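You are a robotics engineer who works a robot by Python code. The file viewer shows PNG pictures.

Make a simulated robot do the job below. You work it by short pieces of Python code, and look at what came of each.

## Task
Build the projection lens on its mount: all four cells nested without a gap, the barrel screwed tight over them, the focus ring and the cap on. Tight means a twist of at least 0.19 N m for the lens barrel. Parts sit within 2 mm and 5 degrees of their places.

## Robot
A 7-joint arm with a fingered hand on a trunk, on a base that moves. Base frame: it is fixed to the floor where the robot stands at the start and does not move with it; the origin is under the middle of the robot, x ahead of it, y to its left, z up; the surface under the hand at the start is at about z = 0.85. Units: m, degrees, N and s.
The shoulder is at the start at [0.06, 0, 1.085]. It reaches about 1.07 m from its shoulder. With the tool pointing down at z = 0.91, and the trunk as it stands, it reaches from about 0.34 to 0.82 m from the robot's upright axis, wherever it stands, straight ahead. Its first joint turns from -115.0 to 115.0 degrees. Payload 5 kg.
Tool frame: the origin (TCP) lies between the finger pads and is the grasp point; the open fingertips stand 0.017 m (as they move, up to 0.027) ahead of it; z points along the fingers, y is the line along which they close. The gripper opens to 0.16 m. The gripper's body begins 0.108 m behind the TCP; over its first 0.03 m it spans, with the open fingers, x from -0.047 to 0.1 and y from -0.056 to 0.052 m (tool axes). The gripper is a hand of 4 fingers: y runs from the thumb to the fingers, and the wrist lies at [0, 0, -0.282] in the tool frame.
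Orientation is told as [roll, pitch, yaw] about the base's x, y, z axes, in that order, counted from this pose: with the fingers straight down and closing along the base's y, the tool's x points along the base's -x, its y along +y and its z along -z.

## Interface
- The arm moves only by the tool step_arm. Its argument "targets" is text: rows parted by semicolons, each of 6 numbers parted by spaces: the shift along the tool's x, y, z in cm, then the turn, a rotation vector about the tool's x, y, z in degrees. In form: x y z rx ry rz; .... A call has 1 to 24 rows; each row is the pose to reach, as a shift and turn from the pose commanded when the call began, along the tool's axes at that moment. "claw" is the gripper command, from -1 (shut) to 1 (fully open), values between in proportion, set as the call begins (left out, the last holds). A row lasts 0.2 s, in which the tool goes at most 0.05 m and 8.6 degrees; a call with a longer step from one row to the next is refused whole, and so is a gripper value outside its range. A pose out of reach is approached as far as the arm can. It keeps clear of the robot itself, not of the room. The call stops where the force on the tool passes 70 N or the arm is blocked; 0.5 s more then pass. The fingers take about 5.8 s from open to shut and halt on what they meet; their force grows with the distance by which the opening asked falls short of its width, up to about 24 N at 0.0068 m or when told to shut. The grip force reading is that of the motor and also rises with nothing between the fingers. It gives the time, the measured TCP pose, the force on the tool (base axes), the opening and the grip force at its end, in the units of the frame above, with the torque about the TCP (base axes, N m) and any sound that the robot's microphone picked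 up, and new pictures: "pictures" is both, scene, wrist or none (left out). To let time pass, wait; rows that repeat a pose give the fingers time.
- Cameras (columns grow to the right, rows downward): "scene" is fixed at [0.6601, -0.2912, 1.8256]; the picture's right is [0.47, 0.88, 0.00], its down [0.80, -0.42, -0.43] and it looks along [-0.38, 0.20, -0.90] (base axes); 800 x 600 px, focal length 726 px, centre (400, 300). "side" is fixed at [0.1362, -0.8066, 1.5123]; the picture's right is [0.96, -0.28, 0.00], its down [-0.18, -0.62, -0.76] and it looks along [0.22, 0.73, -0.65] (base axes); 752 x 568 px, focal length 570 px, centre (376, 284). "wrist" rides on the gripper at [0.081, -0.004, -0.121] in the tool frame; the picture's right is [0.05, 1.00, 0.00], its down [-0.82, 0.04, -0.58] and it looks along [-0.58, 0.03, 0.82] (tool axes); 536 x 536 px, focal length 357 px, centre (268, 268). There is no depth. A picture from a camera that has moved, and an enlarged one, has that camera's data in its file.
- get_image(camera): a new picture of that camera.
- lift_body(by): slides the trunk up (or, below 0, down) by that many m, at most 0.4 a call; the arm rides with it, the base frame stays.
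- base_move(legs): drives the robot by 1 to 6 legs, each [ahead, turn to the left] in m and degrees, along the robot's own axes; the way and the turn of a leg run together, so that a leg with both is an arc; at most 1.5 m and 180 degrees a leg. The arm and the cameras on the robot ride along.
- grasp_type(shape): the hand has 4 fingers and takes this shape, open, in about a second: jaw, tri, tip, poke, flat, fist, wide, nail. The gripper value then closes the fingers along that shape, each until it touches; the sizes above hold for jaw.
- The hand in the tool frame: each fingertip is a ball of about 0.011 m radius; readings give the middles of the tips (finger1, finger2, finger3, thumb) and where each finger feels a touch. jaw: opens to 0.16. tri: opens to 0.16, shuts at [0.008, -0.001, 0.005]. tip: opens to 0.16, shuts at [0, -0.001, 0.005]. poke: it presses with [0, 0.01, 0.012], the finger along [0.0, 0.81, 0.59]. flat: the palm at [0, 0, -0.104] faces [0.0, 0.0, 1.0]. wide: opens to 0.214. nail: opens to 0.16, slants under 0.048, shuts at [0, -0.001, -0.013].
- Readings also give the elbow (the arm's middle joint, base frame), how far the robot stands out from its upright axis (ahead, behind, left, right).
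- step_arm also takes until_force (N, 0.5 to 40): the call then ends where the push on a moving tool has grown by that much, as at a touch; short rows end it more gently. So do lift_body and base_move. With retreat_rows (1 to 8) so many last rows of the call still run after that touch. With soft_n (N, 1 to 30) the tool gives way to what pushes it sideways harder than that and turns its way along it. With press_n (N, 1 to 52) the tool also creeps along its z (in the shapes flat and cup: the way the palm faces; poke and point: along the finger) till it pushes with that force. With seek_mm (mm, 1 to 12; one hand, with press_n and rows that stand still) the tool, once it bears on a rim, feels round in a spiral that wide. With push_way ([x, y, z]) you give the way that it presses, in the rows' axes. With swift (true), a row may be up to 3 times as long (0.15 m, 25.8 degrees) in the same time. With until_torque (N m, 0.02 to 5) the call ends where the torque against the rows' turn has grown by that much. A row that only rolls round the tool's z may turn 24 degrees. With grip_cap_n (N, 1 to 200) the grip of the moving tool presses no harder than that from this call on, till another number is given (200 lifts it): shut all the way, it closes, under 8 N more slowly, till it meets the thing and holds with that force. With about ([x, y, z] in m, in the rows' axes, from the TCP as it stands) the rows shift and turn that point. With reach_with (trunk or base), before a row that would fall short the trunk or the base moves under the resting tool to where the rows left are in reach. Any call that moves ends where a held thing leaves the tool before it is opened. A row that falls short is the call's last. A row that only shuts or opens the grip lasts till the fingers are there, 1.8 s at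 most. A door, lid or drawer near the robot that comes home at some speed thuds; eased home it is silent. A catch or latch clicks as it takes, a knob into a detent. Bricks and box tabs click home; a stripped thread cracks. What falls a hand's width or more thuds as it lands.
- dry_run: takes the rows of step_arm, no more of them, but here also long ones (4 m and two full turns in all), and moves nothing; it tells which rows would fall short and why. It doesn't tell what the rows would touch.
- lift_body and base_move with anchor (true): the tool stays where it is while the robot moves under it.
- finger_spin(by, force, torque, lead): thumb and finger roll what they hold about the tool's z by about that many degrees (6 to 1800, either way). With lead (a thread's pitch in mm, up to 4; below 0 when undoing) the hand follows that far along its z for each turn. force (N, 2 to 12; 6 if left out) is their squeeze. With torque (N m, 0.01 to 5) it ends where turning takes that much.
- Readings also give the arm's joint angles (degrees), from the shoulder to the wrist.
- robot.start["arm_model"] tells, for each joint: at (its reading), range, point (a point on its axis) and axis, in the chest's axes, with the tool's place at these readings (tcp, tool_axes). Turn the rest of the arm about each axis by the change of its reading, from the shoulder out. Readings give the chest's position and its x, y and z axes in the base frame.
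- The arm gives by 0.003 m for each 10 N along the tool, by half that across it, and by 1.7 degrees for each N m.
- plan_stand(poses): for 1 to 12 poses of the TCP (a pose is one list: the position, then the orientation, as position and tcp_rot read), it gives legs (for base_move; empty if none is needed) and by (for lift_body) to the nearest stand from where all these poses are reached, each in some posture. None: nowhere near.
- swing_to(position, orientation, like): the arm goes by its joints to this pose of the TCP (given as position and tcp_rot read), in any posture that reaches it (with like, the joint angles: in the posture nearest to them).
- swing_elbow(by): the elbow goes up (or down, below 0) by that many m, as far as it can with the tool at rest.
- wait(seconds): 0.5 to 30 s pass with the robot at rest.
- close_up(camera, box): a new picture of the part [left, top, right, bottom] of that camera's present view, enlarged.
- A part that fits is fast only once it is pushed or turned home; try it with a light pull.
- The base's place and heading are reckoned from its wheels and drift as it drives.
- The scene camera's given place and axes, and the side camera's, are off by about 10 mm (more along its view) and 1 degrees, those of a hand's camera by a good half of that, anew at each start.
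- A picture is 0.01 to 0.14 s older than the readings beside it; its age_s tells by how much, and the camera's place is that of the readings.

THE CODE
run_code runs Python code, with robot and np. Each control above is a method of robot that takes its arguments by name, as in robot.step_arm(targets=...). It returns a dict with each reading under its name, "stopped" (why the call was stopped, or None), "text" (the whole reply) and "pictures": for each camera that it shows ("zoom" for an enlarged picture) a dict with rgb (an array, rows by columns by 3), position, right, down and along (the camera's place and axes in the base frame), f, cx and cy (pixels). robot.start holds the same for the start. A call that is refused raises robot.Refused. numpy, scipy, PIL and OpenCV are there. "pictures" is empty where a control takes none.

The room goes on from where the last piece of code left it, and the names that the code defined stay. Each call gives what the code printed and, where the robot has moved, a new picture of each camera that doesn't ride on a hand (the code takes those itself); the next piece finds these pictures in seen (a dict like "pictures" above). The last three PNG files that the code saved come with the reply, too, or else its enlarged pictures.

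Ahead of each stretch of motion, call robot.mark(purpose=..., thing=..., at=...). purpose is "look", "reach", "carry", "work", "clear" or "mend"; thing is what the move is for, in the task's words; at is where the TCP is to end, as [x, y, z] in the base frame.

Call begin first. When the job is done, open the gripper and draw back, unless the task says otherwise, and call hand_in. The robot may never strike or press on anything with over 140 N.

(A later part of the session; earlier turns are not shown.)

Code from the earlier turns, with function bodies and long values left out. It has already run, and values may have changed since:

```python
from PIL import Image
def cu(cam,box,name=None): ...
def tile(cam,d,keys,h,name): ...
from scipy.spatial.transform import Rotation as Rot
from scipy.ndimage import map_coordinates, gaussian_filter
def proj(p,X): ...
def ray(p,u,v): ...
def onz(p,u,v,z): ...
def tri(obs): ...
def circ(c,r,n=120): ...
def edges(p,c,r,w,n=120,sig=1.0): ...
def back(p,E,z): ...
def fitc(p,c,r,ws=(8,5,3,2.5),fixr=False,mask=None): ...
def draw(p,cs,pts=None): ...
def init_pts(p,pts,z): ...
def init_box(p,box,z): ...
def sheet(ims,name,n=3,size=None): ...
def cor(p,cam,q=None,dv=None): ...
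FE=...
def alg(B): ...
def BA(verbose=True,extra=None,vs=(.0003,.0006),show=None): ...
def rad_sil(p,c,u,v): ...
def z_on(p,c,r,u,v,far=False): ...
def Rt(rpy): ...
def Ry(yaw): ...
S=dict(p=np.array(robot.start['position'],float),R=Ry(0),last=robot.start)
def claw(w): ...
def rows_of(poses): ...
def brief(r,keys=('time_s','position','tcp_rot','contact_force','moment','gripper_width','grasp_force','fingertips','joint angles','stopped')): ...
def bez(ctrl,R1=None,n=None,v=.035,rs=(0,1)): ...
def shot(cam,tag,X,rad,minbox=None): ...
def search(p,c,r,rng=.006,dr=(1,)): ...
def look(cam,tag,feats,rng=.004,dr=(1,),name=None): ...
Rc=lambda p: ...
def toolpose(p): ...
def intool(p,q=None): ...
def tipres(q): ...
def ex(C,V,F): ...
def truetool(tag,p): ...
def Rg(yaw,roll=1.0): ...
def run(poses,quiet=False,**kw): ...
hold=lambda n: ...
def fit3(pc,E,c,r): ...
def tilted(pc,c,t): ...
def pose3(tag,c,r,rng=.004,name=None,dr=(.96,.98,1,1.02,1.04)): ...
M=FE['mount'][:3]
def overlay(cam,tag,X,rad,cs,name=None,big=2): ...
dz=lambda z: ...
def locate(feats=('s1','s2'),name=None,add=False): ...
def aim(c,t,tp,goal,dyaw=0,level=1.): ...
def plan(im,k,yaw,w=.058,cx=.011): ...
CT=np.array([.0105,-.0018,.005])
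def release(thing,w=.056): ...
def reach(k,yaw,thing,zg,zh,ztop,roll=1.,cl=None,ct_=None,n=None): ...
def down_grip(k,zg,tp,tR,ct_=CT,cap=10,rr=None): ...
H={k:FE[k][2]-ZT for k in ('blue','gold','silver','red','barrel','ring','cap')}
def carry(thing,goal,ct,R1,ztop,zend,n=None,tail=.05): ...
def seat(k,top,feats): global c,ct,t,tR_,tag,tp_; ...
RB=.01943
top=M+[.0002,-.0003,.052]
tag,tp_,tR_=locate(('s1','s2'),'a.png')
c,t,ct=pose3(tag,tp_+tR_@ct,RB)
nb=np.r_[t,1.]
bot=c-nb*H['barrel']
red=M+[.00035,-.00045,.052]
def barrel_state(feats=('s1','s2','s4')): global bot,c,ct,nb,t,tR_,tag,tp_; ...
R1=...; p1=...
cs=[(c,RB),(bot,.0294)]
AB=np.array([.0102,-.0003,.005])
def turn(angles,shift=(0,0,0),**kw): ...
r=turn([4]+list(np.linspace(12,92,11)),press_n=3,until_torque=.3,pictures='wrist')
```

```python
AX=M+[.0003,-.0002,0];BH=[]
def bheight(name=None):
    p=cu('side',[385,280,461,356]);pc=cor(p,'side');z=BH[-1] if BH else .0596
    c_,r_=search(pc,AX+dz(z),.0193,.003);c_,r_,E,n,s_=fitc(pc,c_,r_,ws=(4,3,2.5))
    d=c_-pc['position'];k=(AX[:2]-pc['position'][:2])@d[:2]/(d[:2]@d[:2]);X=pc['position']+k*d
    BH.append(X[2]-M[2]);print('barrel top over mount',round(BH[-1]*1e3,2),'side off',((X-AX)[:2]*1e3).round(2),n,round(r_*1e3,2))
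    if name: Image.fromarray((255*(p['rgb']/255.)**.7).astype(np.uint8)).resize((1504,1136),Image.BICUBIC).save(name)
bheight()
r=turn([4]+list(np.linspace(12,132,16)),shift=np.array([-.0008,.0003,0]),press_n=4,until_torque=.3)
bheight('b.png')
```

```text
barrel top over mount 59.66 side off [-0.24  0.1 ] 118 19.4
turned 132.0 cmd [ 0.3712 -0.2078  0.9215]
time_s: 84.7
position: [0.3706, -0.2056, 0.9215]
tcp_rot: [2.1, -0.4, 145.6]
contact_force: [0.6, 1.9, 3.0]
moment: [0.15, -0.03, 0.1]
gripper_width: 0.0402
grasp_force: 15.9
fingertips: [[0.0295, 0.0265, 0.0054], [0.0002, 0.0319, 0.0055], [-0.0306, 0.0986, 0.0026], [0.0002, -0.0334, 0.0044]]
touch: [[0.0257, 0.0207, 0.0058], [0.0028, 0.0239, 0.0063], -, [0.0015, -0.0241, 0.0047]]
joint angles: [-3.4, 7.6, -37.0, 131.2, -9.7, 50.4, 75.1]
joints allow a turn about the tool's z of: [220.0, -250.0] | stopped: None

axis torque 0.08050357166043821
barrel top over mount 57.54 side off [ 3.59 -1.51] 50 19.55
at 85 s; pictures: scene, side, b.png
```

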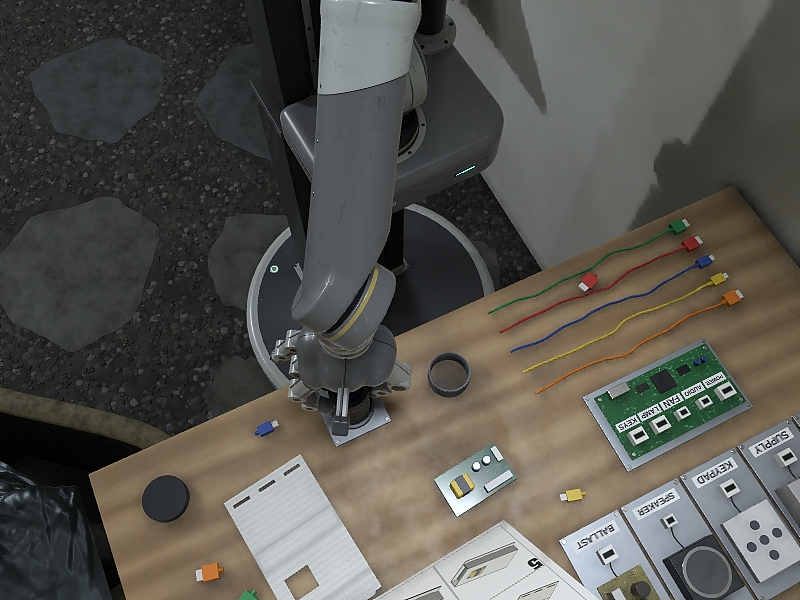

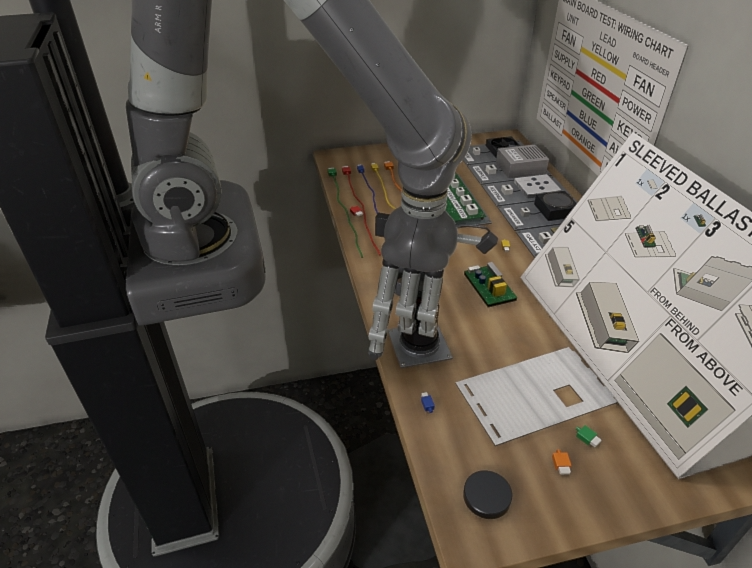

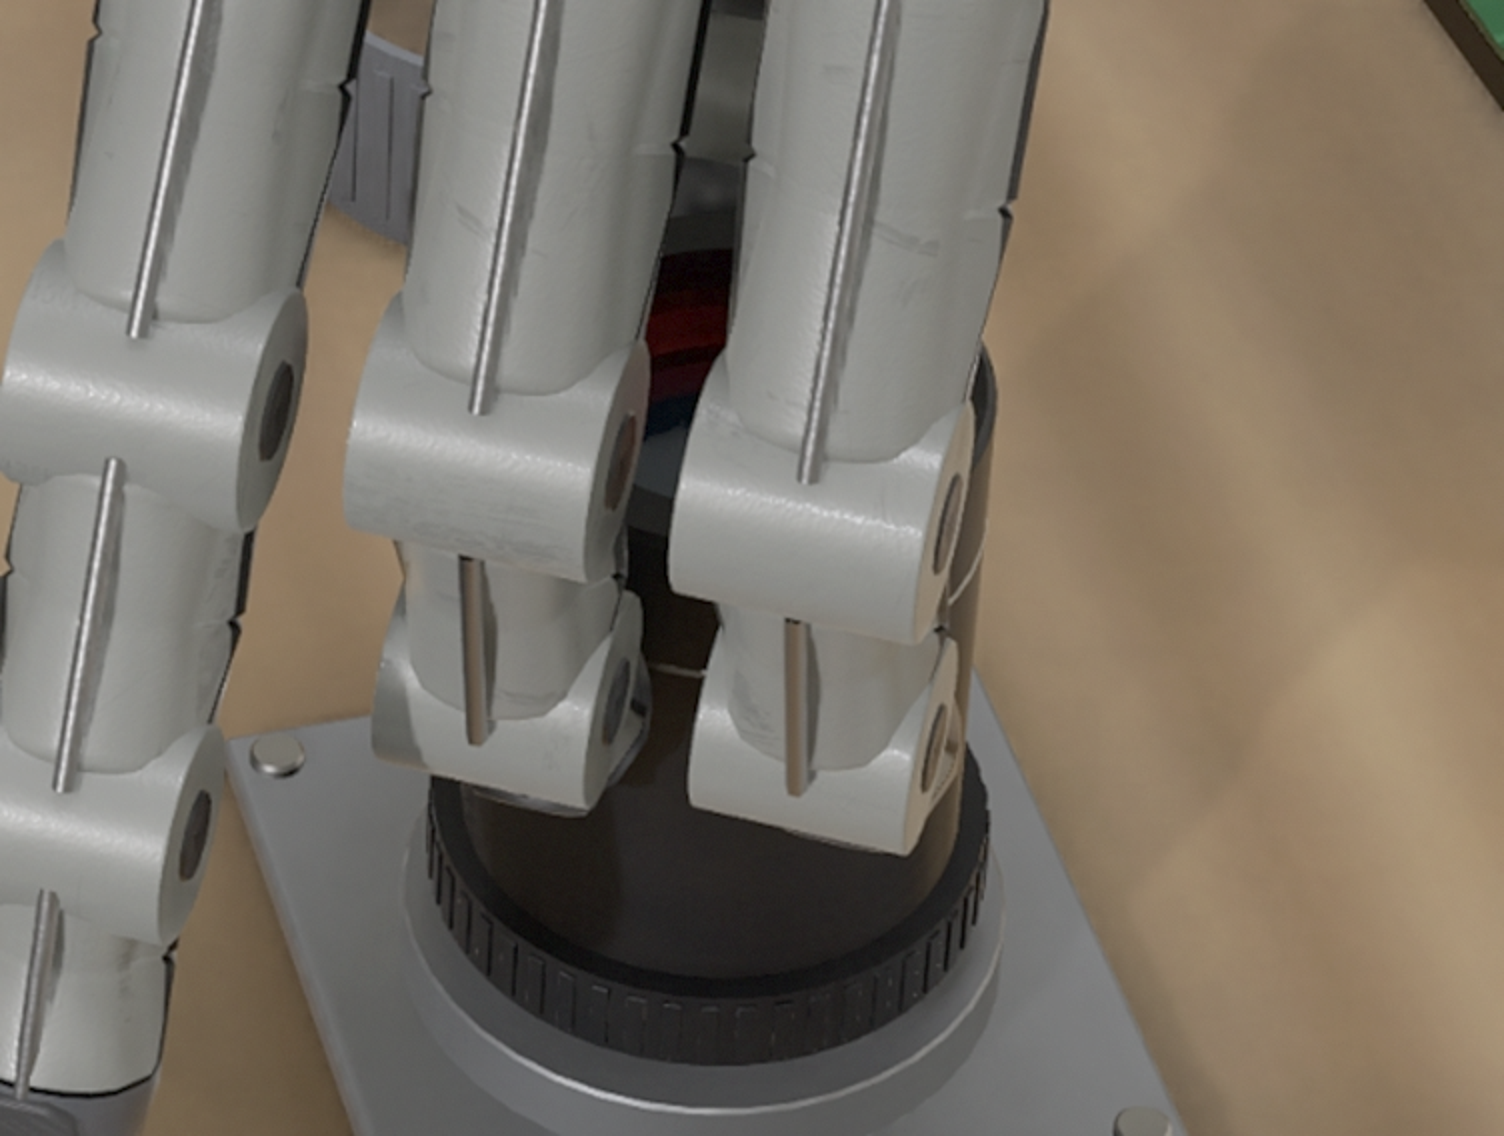

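```python
def bheight(name=None):
    p=cu('side',[385,290,461,366]);pc=cor(p,'side');g=gaussian_filter(p['rgb'].astype(float).mean(2),1)
    d=pc['position'][:2]-AX[:2];a0=np.arctan2(d[1],d[0]);a=a0+np.radians(np.linspace(-45,45,60))
    zs=np.arange(-.015,-.006,.00005);v=[]
    for z in zs:
        uv=proj(pc,AX+np.c_[.0294*np.cos(a),.0294*np.sin(a),z+0*a]);v.append(map_coordinates(g,[uv[:,1]-.5,uv[:,0]-.5],order=1).mean())
    z=zs[np.argmin(gaussian_filter(np.array(v),3,order=1,mode='nearest'))];print('barrel bottom rel mount top',round(z*1e3,2))
    if name: Image.fromarray((255*(p['rgb']/255.)**.7).astype(np.uint8)).save(name)
    return z
bheight()
ang=[4]+list(np.linspace(12,92,11))
ax=S['R'].T@[0,0,-1.]
print(robot.dry_run(targets='; '.join('0 0 0 %.3f %.3f %.3f'%tuple(ax*a) for a in range(10,180,10)))['text'])
r=turn(ang,shift=np.array([0,.0003,0]),press_n=4,until_torque=.25)
bheight('b.png')
```

```text
barrel bottom rel mount top -9.75
every row is in reach
fingertips at the last pose, as now bent (base frame): [[0.355, -0.17, 0.915], [0.384, -0.178, 0.916], [0.439, -0.129, 0.922], [0.358, -0.237, 0.915]]
turned 92.0 cmd [ 0.3856 -0.2048  0.9198]
time_s: 87.5
position: [0.3867, -0.2051, 0.9198]
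tcp_rot: [2.1, -0.4, 53.8]
contact_force: [3.4, 1.6, 1.6]
moment: [-0.02, -0.01, 0.04]
gripper_width: 0.0409
grasp_force: 16.0
fingertips: [[0.0295, 0.0265, 0.0054], [0.0002, 0.0319, 0.0055], [-0.0306, 0.0986, 0.0026], [0.0002, -0.0334, 0.0044]]
touch: [[0.0258, 0.0208, 0.0062], [0.0018, 0.0251, 0.0064], -, [0.0018, -0.0243, 0.0043]]
joint angles: [-12.9, 12.7, -49.1, 128.0, -0.4, 54.4, 156.2]
joints allow a turn about the tool's z of: [130.0, -340.0] | stopped: None

axis torque 0.021272106072233746
barrel bottom rel mount top -10.1
at 87 s; pictures: scene, side, b.png
```

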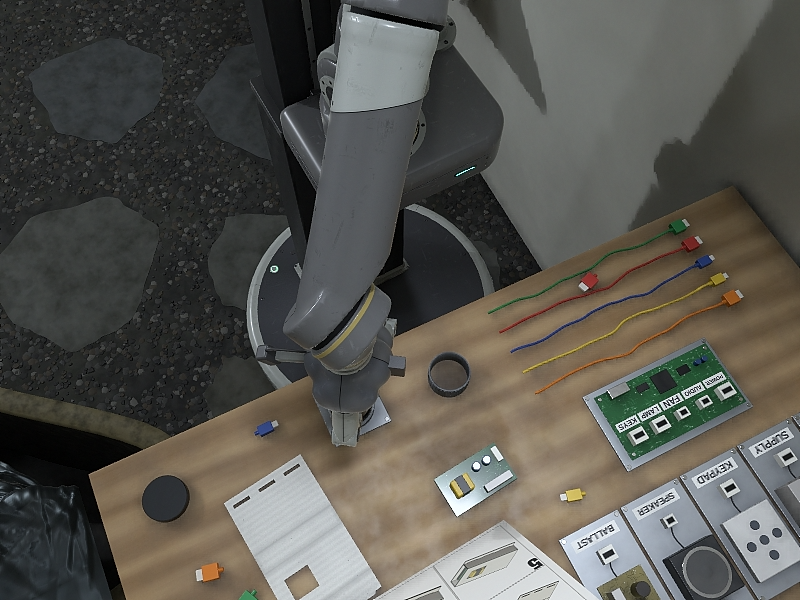

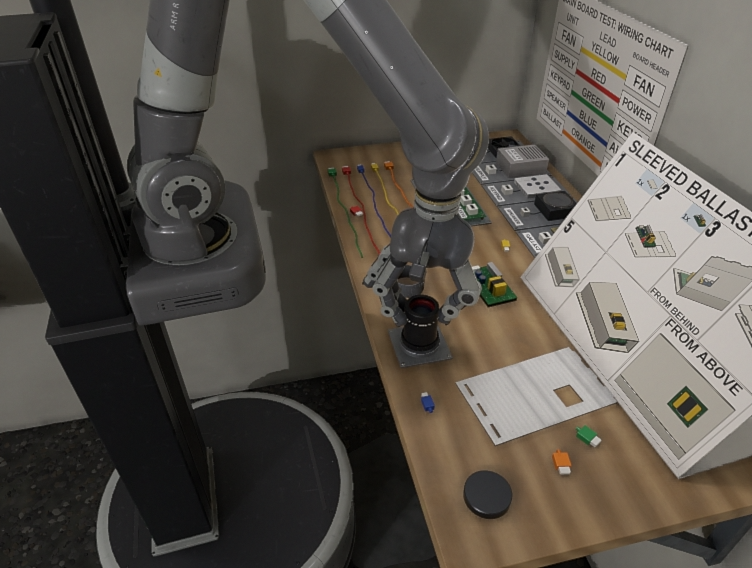

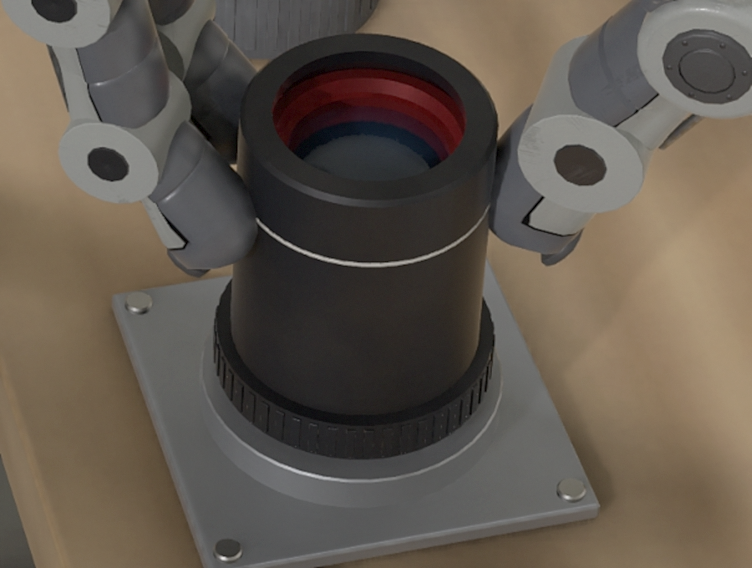

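```python
def regrip(back_,shift):
    r=run(hold(1),claw=claw(.066),quiet=True);assert r['gripper_width']>.06
    n=19;u=np.arange(1,n+1)/n;w=np.minimum(1,np.minimum(np.arange(1,n+1),np.arange(n,0,-1))/3.);a=-back_*np.cumsum(w)/w.sum()
    r=turn(list(a),shift=np.array(shift),swift=True)
    assert not r['stopped']
    return r
r=regrip(312,[.0008,-.0006,0])
bheight()
barrel_state()
assert abs(ct[0]-.0115)<.002 and abs(ct[1])<.002
r=run(hold(2),claw=-1,grip_cap_n=16)
r=turn([4]+list(np.linspace(12,108,13)),shift=np.array([-.0006,.0003,0]),press_n=4,until_torque=.25)
bheight('b.png')
```

```text
turned -312.0 cmd [ 0.3906 -0.2125  0.9198]
time_s: 93.8
position: [0.3903, -0.2141, 0.9197]
tcp_rot: [2.2, -0.5, 6.1]
contact_force: [0.4, -0.1, 0.9]
moment: [0.03, 0.0, 0.03]
gripper_width: 0.0654
grasp_force: 0.0
fingertips: [[0.0303, 0.0433, 0.0058], [-0.0003, 0.043, 0.006], [-0.0299, 0.1253, -0.0156], [-0.0001, -0.0459, 0.0047]]
joint angles: [23.7, 9.4, -11.2, 127.6, -8.1, 51.8, -148.6]
joints allow a turn about the tool's z of: [360.0, -20.0] | stopped: None

axis torque 0.028526379334203347
barrel bottom rel mount top -10.1
w25 s1 d [-1.41  0.38] r 3.0 3.07 n 117 0.41
w25 s2 d [-1.24 -0.14] r 3.02 2.97 n 117 0.43
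w25 s4 d [-2.11  0.28] r 2.9 2.8 n 109 0.61
w25 view [ 1.16 -0.22  1.26] cost 2.0 true-cmd [0.6  0.63 0.63]
w25 centre [ 379.21 -212.45  937.37] tilt(deg, toward x,y) [-0.01 -0.03] in tool [ 11.85   1.44 -17.  ] n 200 rms 0.035
rel mount: top [ 0.08 -0.07 58.88] bottom [ 0.08 -0.04 -9.75]
cmd [ 0.3906 -0.2125  0.9198]
time_s: 95.9
position: [0.3919, -0.2125, 0.9181]
tcp_rot: [2.3, -0.5, 5.7]
contact_force: [0.1, 1.0, 0.5]
mean force: [0.1, 0.5, 0.05]
moment: [0.0, 0.03, -0.06]
gripper_width: 0.0419
grasp_force: 15.8
fingertips: [[0.0294, 0.0294, 0.0057], [0.0006, 0.0328, 0.0064], [-0.0305, 0.1063, -0.001], [0.0, -0.0318, 0.0045]]
touch: [[0.0247, 0.0219, 0.0055], [0.0026, 0.0256, 0.0063], -, [0.0021, -0.023, 0.0034]]
joint angles: [23.6, 9.4, -11.3, 127.6, -8.0, 51.7, -148.2]
joints allow a turn about the tool's z of: [360.0, -20.0] | stopped: None

turned 108.0 cmd [ 0.3779 -0.2234  0.9184]
time_s: 99.1
position: [0.3771, -0.2235, 0.9184]
tcp_rot: [2.1, -0.1, -102.1]
contact_force: [-3.0, 0.9, 3.8]
moment: [0.0, 0.05, 0.1]
gripper_width: 0.0419
grasp_force: 16.4
fingertips: [[0.0301, 0.0286, 0.0062], [0.0006, 0.0328, 0.0064], [-0.0293, 0.0988, 0.0028], [0.0, -0.0331, 0.0035]]
touch: [[0.025, 0.0225, 0.0059], [0.0033, 0.0252, 0.0063], -, [0.0024, -0.0227, 0.0049]]
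joint angles: [13.0, 7.3, -23.8, 131.2, -6.3, 46.8, -41.1]
joints allow a turn about the tool's z of: [330.0, -130.0] | stopped: None

axis torque 0.06825779997346162
barrel bottom rel mount top -10.55
at 99 s; pictures: scene, side, b.png
```

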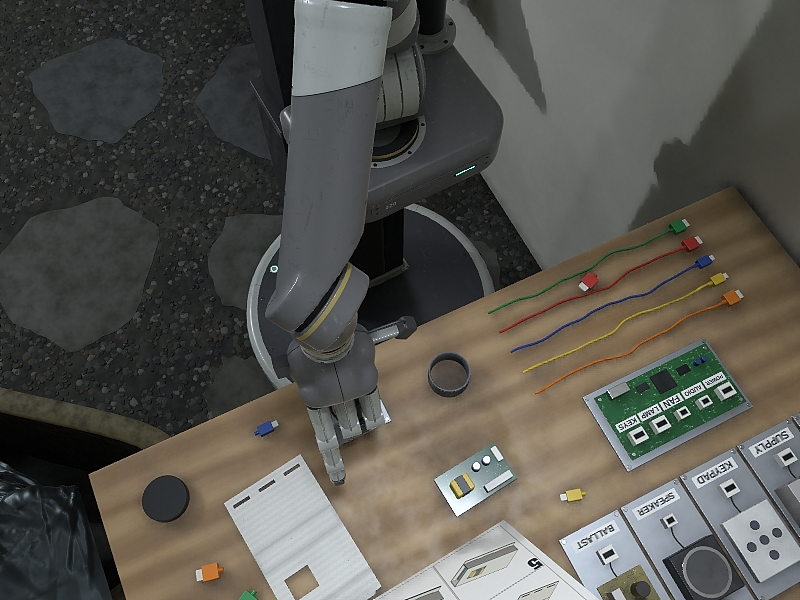

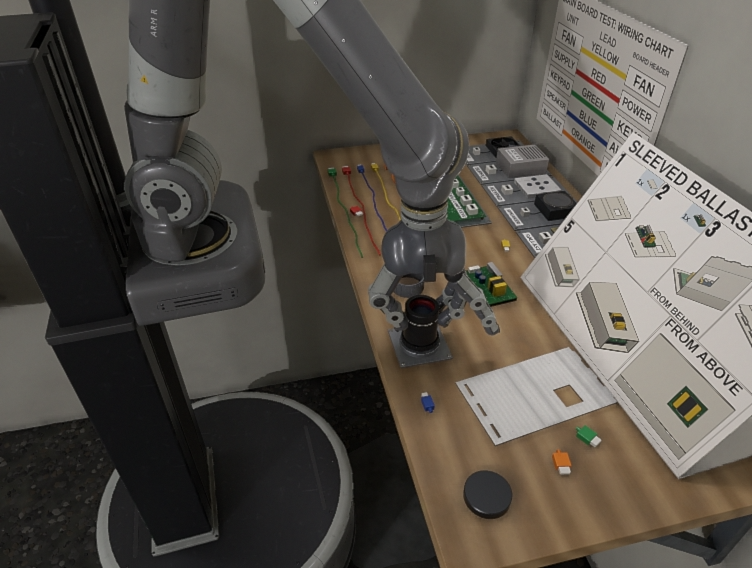

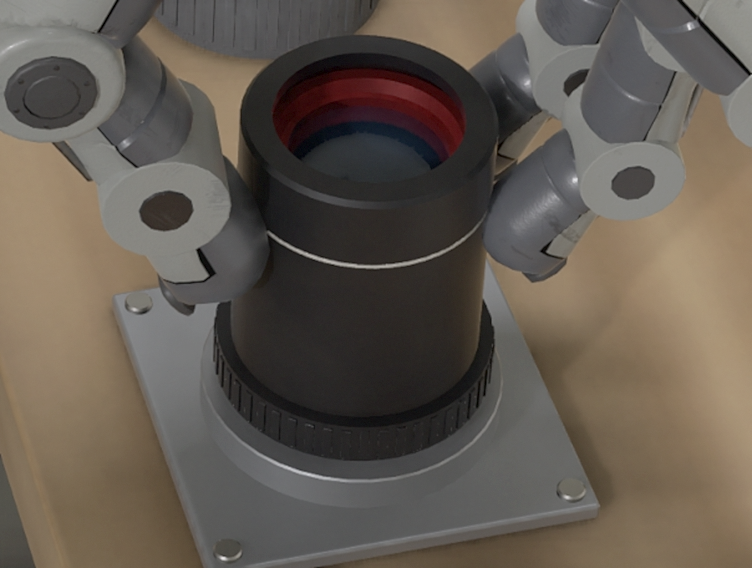

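```python
r=turn([5]+list(np.linspace(13.4,200,23)),shift=np.array([0,.0004,0]),press_n=4,until_torque=.25)
bheight('b.png')
```

```text
turned 200.0 cmd [ 0.3852 -0.2043  0.917 ]
time_s: 104.3
position: [0.3865, -0.203, 0.917]
tcp_rot: [2.0, -0.3, 57.9]
contact_force: [1.4, 1.8, 2.4]
moment: [-0.03, 0.03, 0.08]
gripper_width: 0.0419
grasp_force: 16.1
fingertips: [[0.0301, 0.0286, 0.0062], [0.0006, 0.0328, 0.0064], [-0.0293, 0.0988, 0.0028], [0.0, -0.0331, 0.0035]]
touch: [[0.0245, 0.0223, 0.0058], [0.0027, 0.0251, 0.0062], -, [0.0021, -0.0232, 0.0037]]
joint angles: [-10.3, 12.5, -45.7, 128.3, -1.3, 53.4, 153.8]
joints allow a turn about the tool's z of: [130.0, -340.0] | stopped: None

axis torque 0.07741346089102363
barrel bottom rel mount top -11.4
at 104 s; pictures: scene, side, b.png
```

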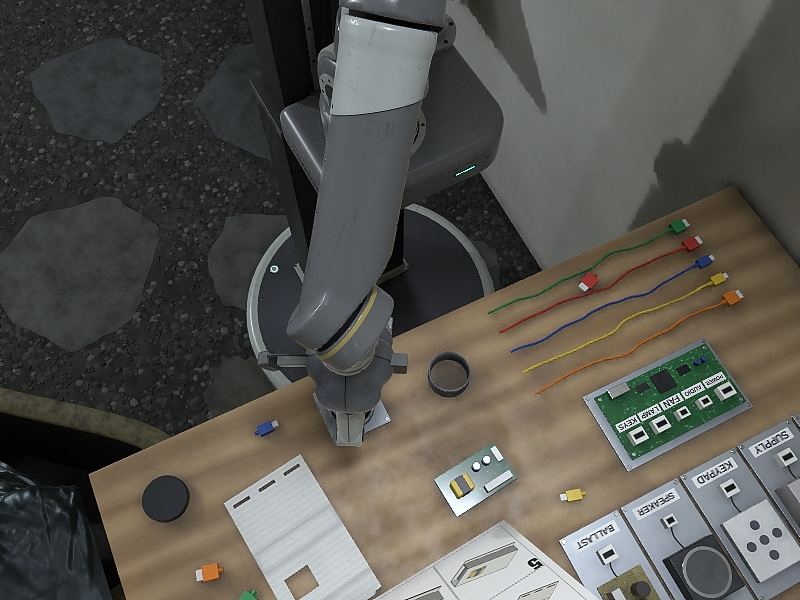

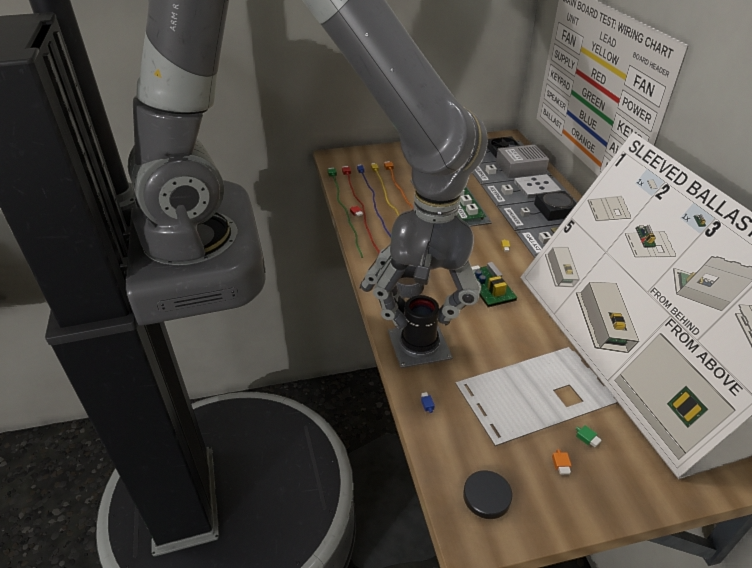

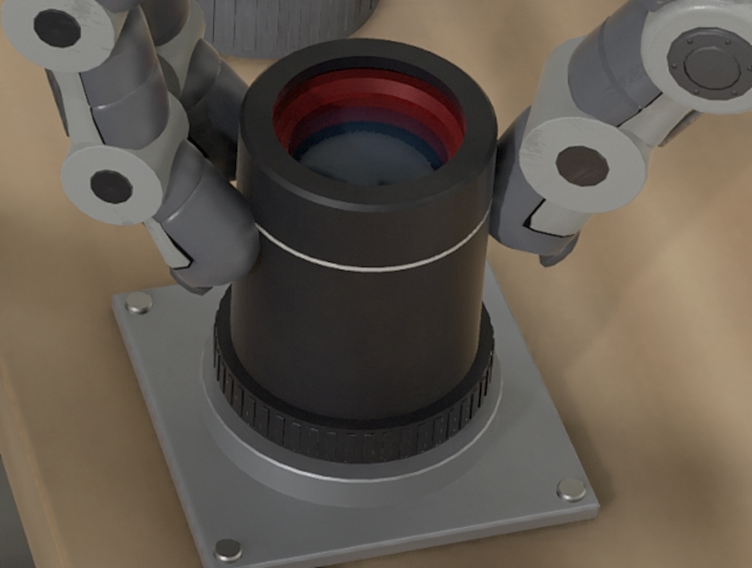

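```python
r=regrip(312,[.0003,-.0002,0])
r=run(hold(2),claw=-1,grip_cap_n=16,quiet=True);assert .038<r['gripper_width']<.046
r=turn([5]+list(np.linspace(13.4,120,14)),shift=np.array([-.0007,.0002,0]),press_n=4,until_torque=.25)
bheight()
if not r['stopped'] and r['moment'][2]<.16:
    r=turn([5]+list(np.linspace(13.4,196,23)),shift=np.array([.0005,.0002,0]),press_n=4,until_torque=.22)
bheight('b.png')
```

```text
turned -312.0 cmd [ 0.3902 -0.2113  0.917 ]
time_s: 110.0
position: [0.3905, -0.2106, 0.9154]
tcp_rot: [2.3, -0.3, 10.1]
contact_force: [0.5, -0.7, -0.1]
moment: [-0.03, 0.01, -0.02]
gripper_width: 0.0653
grasp_force: 0.1
fingertips: [[0.0295, 0.0428, 0.0063], [0.0001, 0.0434, 0.0065], [-0.03, 0.1212, -0.0113], [0.0001, -0.0453, 0.0038]]
joint angles: [26.4, 9.6, -7.8, 127.9, -9.2, 51.4, -151.0]
joints allow a turn about the tool's z of: [360.0, -20.0] | stopped: None

axis torque -0.027933307187084797
turned 120.0 cmd [ 0.3761 -0.2226  0.9142]
time_s: 116.1
position: [0.3774, -0.2229, 0.9142]
tcp_rot: [2.5, 0.0, -110.2]
contact_force: [1.9, -1.0, 3.9]
moment: [0.02, -0.02, 0.03]
gripper_width: 0.0407
grasp_force: 16.0
fingertips: [[0.0297, 0.0272, 0.0066], [0.0001, 0.0336, 0.006], [-0.03, 0.0998, 0.0024], [0.0, -0.0325, 0.0029]]
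touch: [[0.0248, 0.0213, 0.0061], [0.0036, 0.0248, 0.006], -, [0.0031, -0.0238, 0.0048]]
joint angles: [14.6, 7.2, -21.9, 131.9, -6.6, 45.5, -32.0]
joints allow a turn about the tool's z of: [330.0, -140.0] | stopped: None

axis torque 0.051622524209485446
barrel bottom rel mount top -11.9
turned 196.0 cmd [ 0.3859 -0.2045  0.912 ]
time_s: 121.4
position: [0.3867, -0.2046, 0.912]
tcp_rot: [2.5, -0.2, 53.8]
contact_force: [2.4, -1.0, 1.9]
moment: [-0.05, 0.02, 0.09]
gripper_width: 0.0407
grasp_force: 15.6
fingertips: [[0.0297, 0.0272, 0.0066], [0.0002, 0.0324, 0.0058], [-0.03, 0.0998, 0.0024], [-0.0001, -0.0336, 0.004]]
touch: [[0.0255, 0.0205, 0.0057], [0.0046, 0.0249, 0.0062], -, [0.0029, -0.0239, 0.0041]]
joint angles: [-8.5, 12.9, -44.0, 128.3, -1.2, 53.1, 158.0]
joints allow a turn about the tool's z of: [130.0, -340.0] | stopped: None

axis torque 0.0642036620168248
barrel bottom rel mount top -12.7
at 121 s; pictures: scene, side, b.png
```

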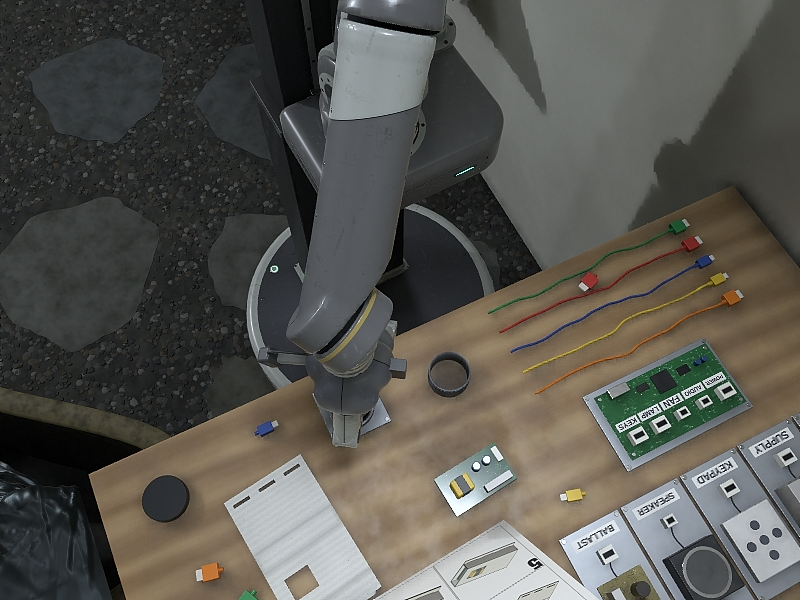

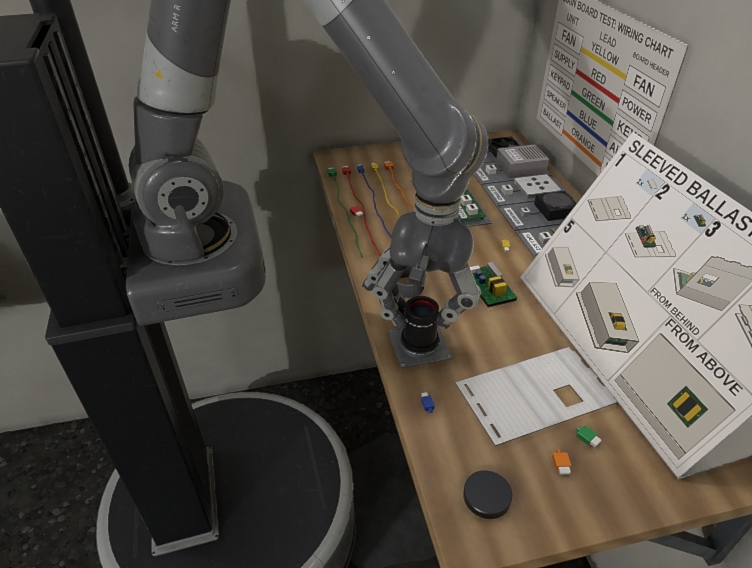

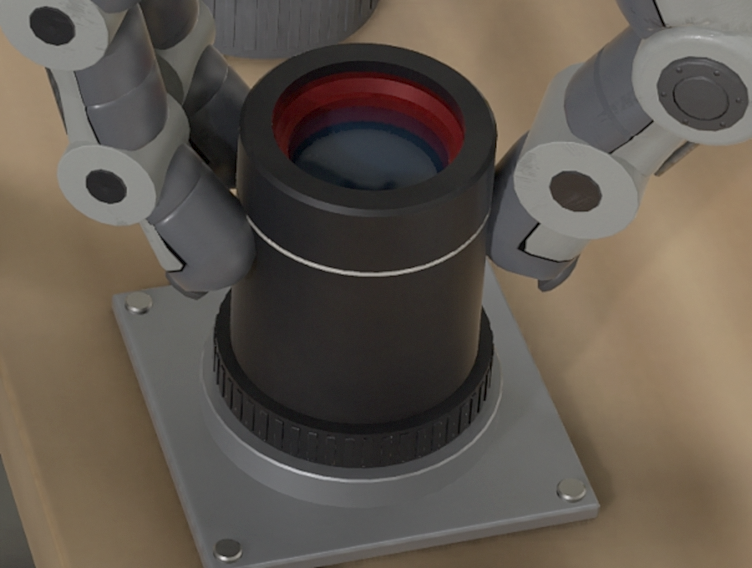

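```python
r=regrip(312,[.0002,-.0005,.002])
r=run(hold(2),claw=-1,grip_cap_n=16,quiet=True);assert .038<r['gripper_width']<.046
r=turn([5]+list(np.linspace(13.4,120,14))+list(np.arange(125,166,5)),shift=np.array([-.0005,.0002,0]),press_n=3,until_torque=.26)
bheight('b.png')
```

```text
turned -312.0 cmd [ 0.3903 -0.2121  0.914 ]
time_s: 127.8
position: [0.3908, -0.2116, 0.9129]
tcp_rot: [2.3, -0.5, 6.4]
contact_force: [0.3, 0.1, 0.3]
moment: [-0.04, 0.0, 0.0]
gripper_width: 0.0661
grasp_force: 0.0
fingertips: [[0.03, 0.0425, 0.0054], [-0.0004, 0.0431, 0.0059], [-0.0302, 0.1241, -0.0155], [0.0003, -0.0457, 0.0032]]
joint angles: [28.2, 9.9, -6.3, 128.0, -8.8, 50.5, -147.4]
joints allow a turn about the tool's z of: [360.0, -30.0] | stopped: None

axis torque 0.000664185094894168
turned 131.3 cmd [ 0.3739 -0.2214  0.9124]
time_s: 134.3
position: [0.373, -0.2207, 0.9124]
tcp_rot: [1.9, -0.3, -125.3]
contact_force: [-3.0, 0.4, 0.6]
moment: [-0.02, 0.01, 0.07]
gripper_width: 0.042
grasp_force: 16.1
fingertips: [[0.0298, 0.0288, 0.0063], [0.0002, 0.0327, 0.0054], [-0.0299, 0.095, 0.0053], [-0.0008, -0.0329, 0.0037]]
touch: [[0.025, 0.0225, 0.0048], [0.0039, 0.0251, 0.0062], -, [0.0028, -0.0235, 0.004]]
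joint angles: [13.5, 7.5, -22.4, 132.2, -7.8, 45.2, -15.3]
joints allow a turn about the tool's z of: [310.0, -160.0]
stopped in row 18: the torque grew by the amount asked; the commanded pose is now the measured one | stopped: stopped in row 18: the torque grew by the amount asked; the commanded pose is now the measured one

axis torque 0.04260087897683597
barrel bottom rel mount top -13.25
at 134 s; pictures: scene, side, b.png
```

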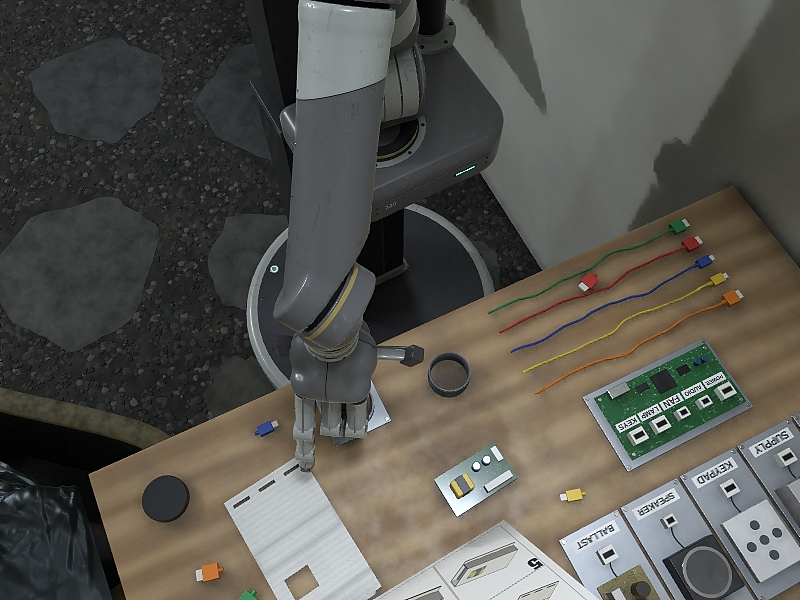

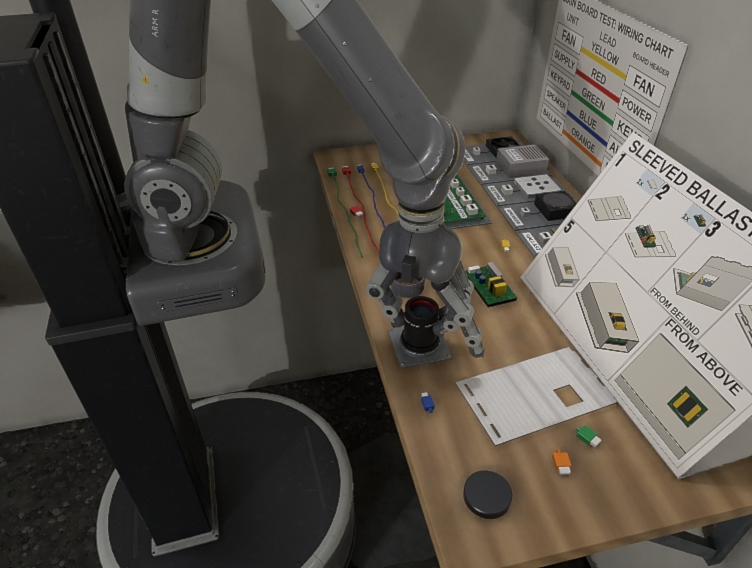

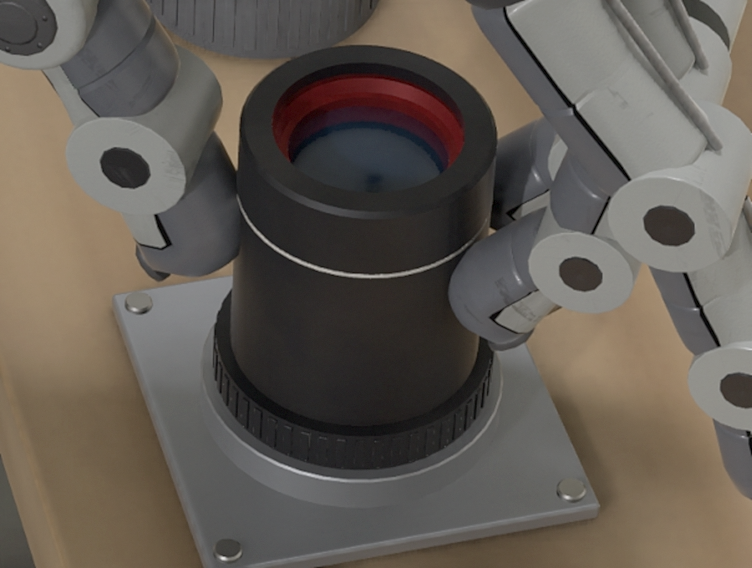

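```python
S['p']=np.array(S['last']['position']);S['R']=Rt(S['last']['tcp_rot'])
def knurl():
    p=cu('side',[385,290,461,366]);pc=cor(p,'side');g=p['rgb'].astype(float).mean(2)
    d=pc['position'][:2]-AX[:2];a=np.arctan2(d[1],d[0])+np.radians(np.arange(-50,50,.1))
    v=0
    for z in np.linspace(-.012,-.0065,12):
        uv=proj(pc,AX+np.c_[.0294*np.cos(a),.0294*np.sin(a),z+0*a]);v=v+map_coordinates(g,[uv[:,1]-.5,uv[:,0]-.5],order=1)
    return v-gaussian_filter(v,30)
def kshift(a,b): s=np.arange(-20,60);return s[np.argmax([a[100:-100]@np.roll(b,k)[100:-100] for k in s])]*.1
k0=knurl()
r=turn([1,2,3],shift=np.array([-.0004,0,0]),until_torque=.35)
k1=knurl();print('barrel turned',kshift(k0,k1));bheight()
```

```text
turned 3 cmd [ 0.3722 -0.2204  0.9124]
time_s: 135.1
position: [0.3725, -0.2203, 0.9124]
tcp_rot: [2.1, -0.3, -128.1]
contact_force: [-0.5, 0.5, 0.2]
moment: [0.01, 0.0, 0.3]
gripper_width: 0.042
grasp_force: 16.6
fingertips: [[0.0298, 0.0288, 0.0063], [0.0002, 0.0327, 0.0054], [-0.0299, 0.095, 0.0053], [-0.0008, -0.0329, 0.0037]]
touch: [[0.0263, 0.0229, 0.0055], [0.0027, 0.0247, 0.0064], -, [0.0041, -0.0241, 0.0044]]
joint angles: [13.1, 7.4, -22.7, 132.4, -7.9, 45.1, -12.2]
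joints allow a turn about the tool's z of: [310.0, -160.0] | stopped: None

axis torque 0.2928663373129578
barrel turned 1.2000000000000002
barrel bottom rel mount top -13.25
at 135 s; pictures: scene, side, 268_zoom.png, 270_zoom.png, 271_zoom.png
```

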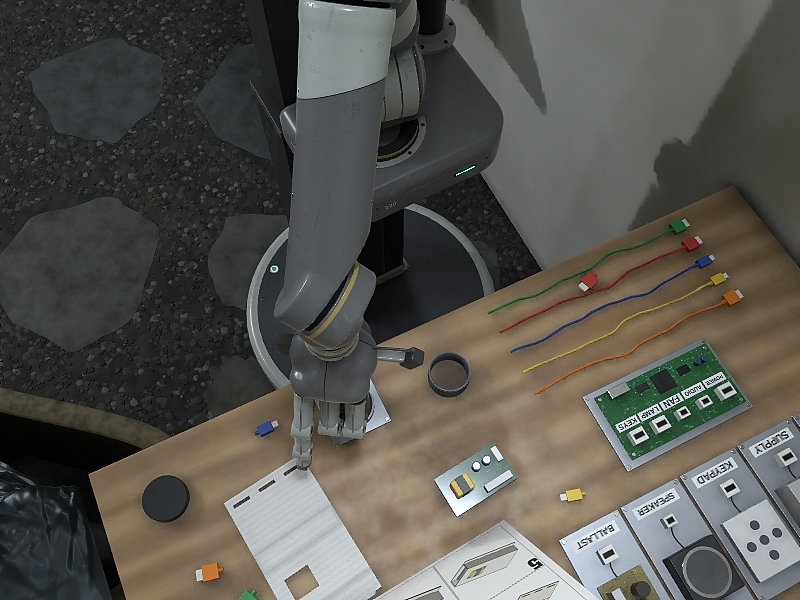

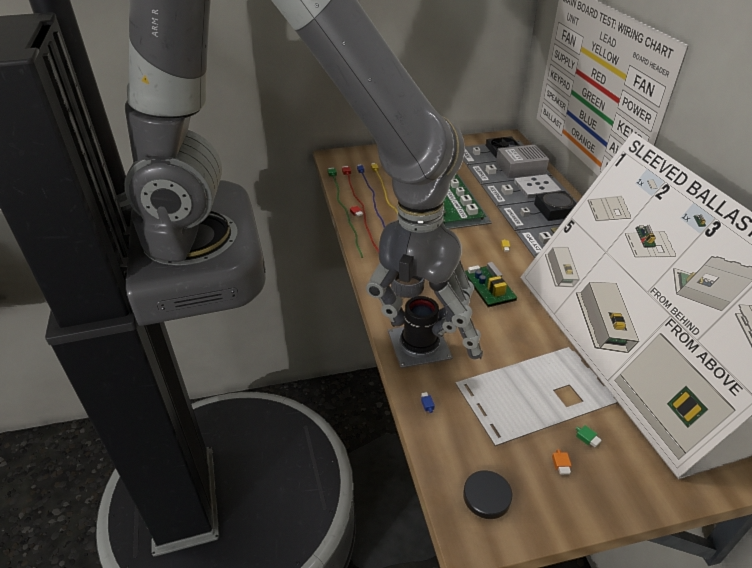

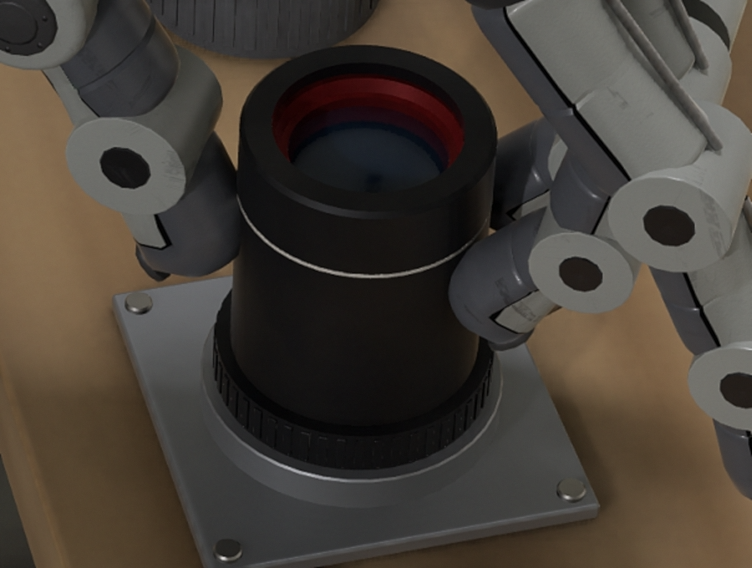

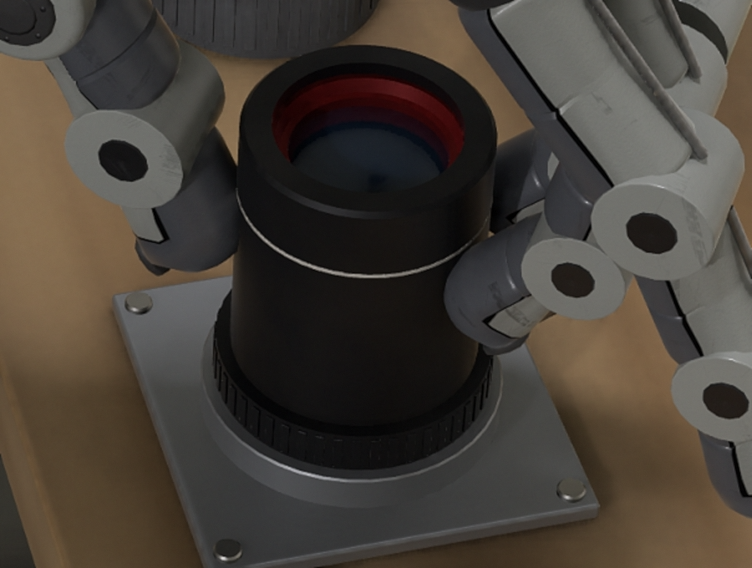

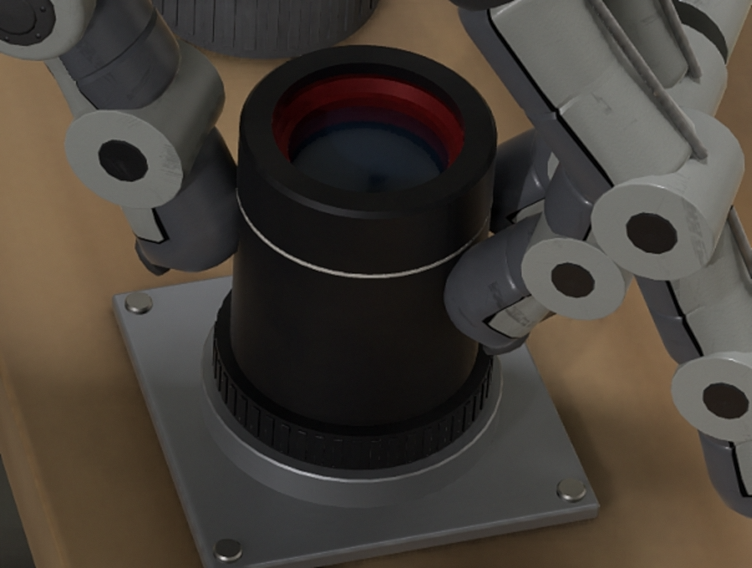

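```python
r=turn([.75,1.5],until_torque=.12)
k2=knurl();print('barrel turned',kshift(k1,k2));bheight('b.png')
```

```text
turned 1.5 cmd [ 0.372  -0.2202  0.9124]
time_s: 135.6
position: [0.3713, -0.2209, 0.9111]
tcp_rot: [2.1, -0.3, -129.3]
contact_force: [0.0, -0.3, 0.3]
moment: [0.01, 0.03, 0.29]
gripper_width: 0.042
grasp_force: 16.1
fingertips: [[0.0298, 0.0288, 0.0063], [0.0002, 0.0327, 0.0054], [-0.0299, 0.095, 0.0053], [-0.0008, -0.0329, 0.0037]]
touch: [[0.0261, 0.0218, 0.0055], [0.0033, 0.0245, 0.0062], -, [0.0043, -0.0235, 0.0047]]
joint angles: [13.0, 7.3, -22.8, 132.5, -8.0, 45.1, -10.9]
joints allow a turn about the tool's z of: [310.0, -160.0] | stopped: None

axis torque 0.29192277557054674
barrel turned 1.0
barrel bottom rel mount top -13.25
at 136 s; pictures: scene, side, b.png
```

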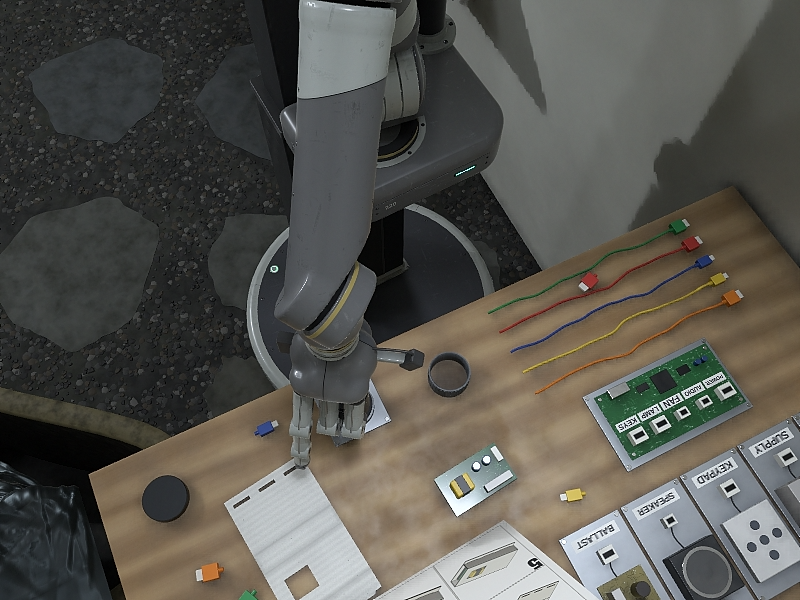

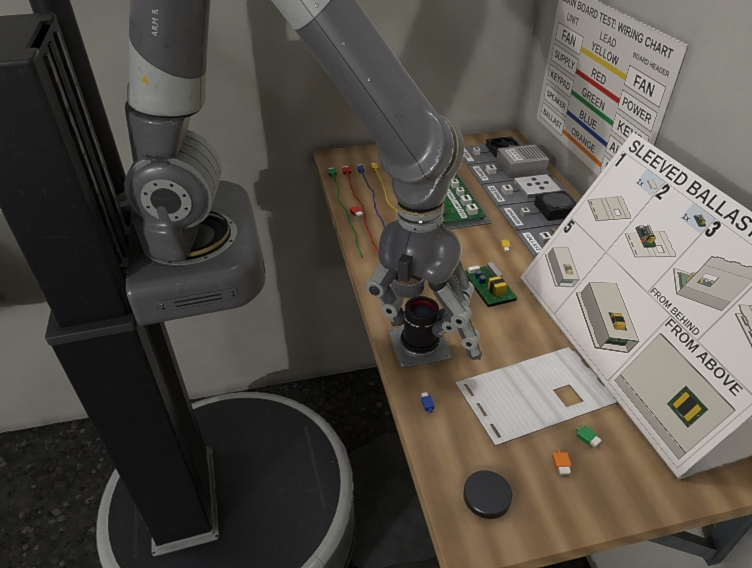

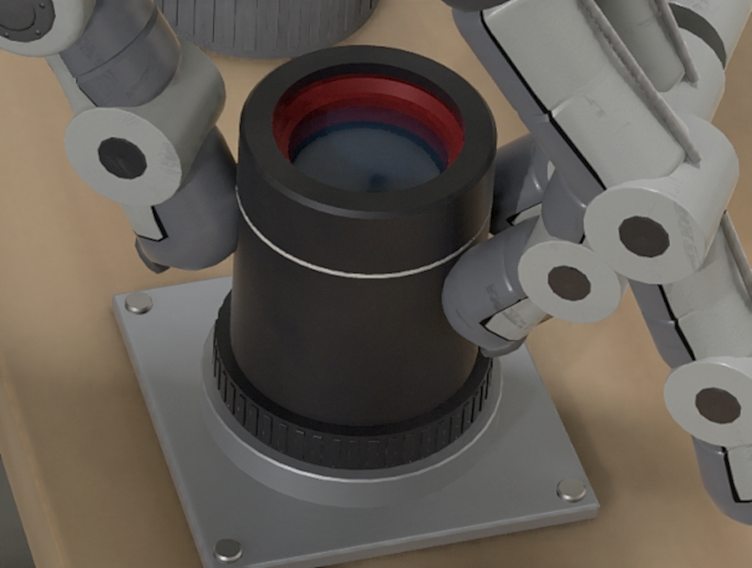

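```python
r=release('lens barrel',.066);assert r['gripper_width']>.06
print('spring back',kshift(k2,knurl()))
OFF=np.array([-.0005,-.0005,.0003])
R1=Rg(-122,1.6);g=FE['ring'][:3]-R1@CT;g[2]=.908;p0=S['p']
for p,R in bez([[p0[0],p0[1],.995],[p0[0],p0[1],.995],[g[0],g[1],.995],g],R1,n=40,rs=(.15,.95))[:22]:
    T=p+(R@np.array(r['fingertips']).T).T;cl=np.maximum(np.linalg.norm(T[:,:2]-M[:2],axis=1)-.037,T[:,2]-.014-.934)
    assert cl.min()>.003,(p,cl)
r=reach('ring',-122,'focus ring',.876,.908,.995,roll=1.6,cl=.074)
Image.fromarray(r['pictures']['wrist']['rgb']).save('a.png')
tag,tp_,tR_=locate(('ring','s2','s3'),'b.png')
v=tR_.T@(FE['ring'][:3]-tp_)*1e3;print('ring in tool',v)
FE['st']=np.r_[M+dz(.0554),FE['barrel'][3]]
oa=look('scene','scene',['st'],rng=.002)+look('side','side',['st'],rng=.002)
bheight('c.png');print('spring back',kshift(k2,knurl()))
```

```text
cmd [ 0.372  -0.2202  0.9124]
time_s: 136.9
position: [0.3714, -0.221, 0.9108]
tcp_rot: [2.2, -0.4, -130.0]
contact_force: [-0.9, 0.1, -0.5]
mean force: [-0.06, -0.04, 0.42]
moment: [0.02, 0.0, 0.01]
gripper_width: 0.0655
grasp_force: 0.1
fingertips: [[0.03, 0.0426, 0.0061], [0.0001, 0.0428, 0.0063], [-0.0297, 0.1209, -0.0126], [-0.0003, -0.045, 0.0038]]
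joint angles: [12.9, 7.4, -22.9, 132.4, -8.0, 45.0, -10.3]
joints allow a turn about the tool's z of: [310.0, -160.0] | stopped: None

spring back 0.4
every row is in reach
fingertips at the last pose, as now bent (base frame): [[0.456, -0.079, 0.901], [0.44, -0.105, 0.901], [0.489, -0.171, 0.921], [0.365, -0.058, 0.9]]
cmd [ 0.4029 -0.0821  0.9077]
time_s: 139.5
position: [0.4018, -0.0822, 0.9048]
tcp_rot: [1.7, -0.4, -122.4]
contact_force: [1.0, -0.3, 0.3]
moment: [-0.02, 0.02, 0.04]
gripper_width: 0.0732
grasp_force: 0.2
fingertips: [[0.0306, 0.0478, 0.0061], [-0.0001, 0.0466, 0.0054], [-0.0298, 0.1247, -0.0156], [0.0003, -0.0493, 0.0039]]
joint angles: [1.5, 4.2, -11.4, 137.0, -11.4, 43.4, 8.2]
joints allow a turn about the tool's z of: [160.0, -180.0] | stopped: None

w26 ring d [-1.66  3.39] r 27.11 27.09 n 99 0.68
w26 s2 d [-1.78  2.97] r 2.63 2.97 n 110 0.45
w26 s3 d [-1.62  3.09] r 3.02 2.77 n 116 0.25
w26 view [ 1.57 -3.24 -0.21] cost 5.3 true-cmd [-0.3  -0.87 -1.33]
ring in tool [10.8271 -2.8291 25.2488]
scene st d [-0.35  0.32] r 19.09 19.37 n 101 0.67
side st d [0.14 0.07] r 19.37 19.37 n 119 0.25
barrel bottom rel mount top -13.3
spring back 0.4
at 139 s; pictures: scene, side, a.png, b.png, c.png
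```

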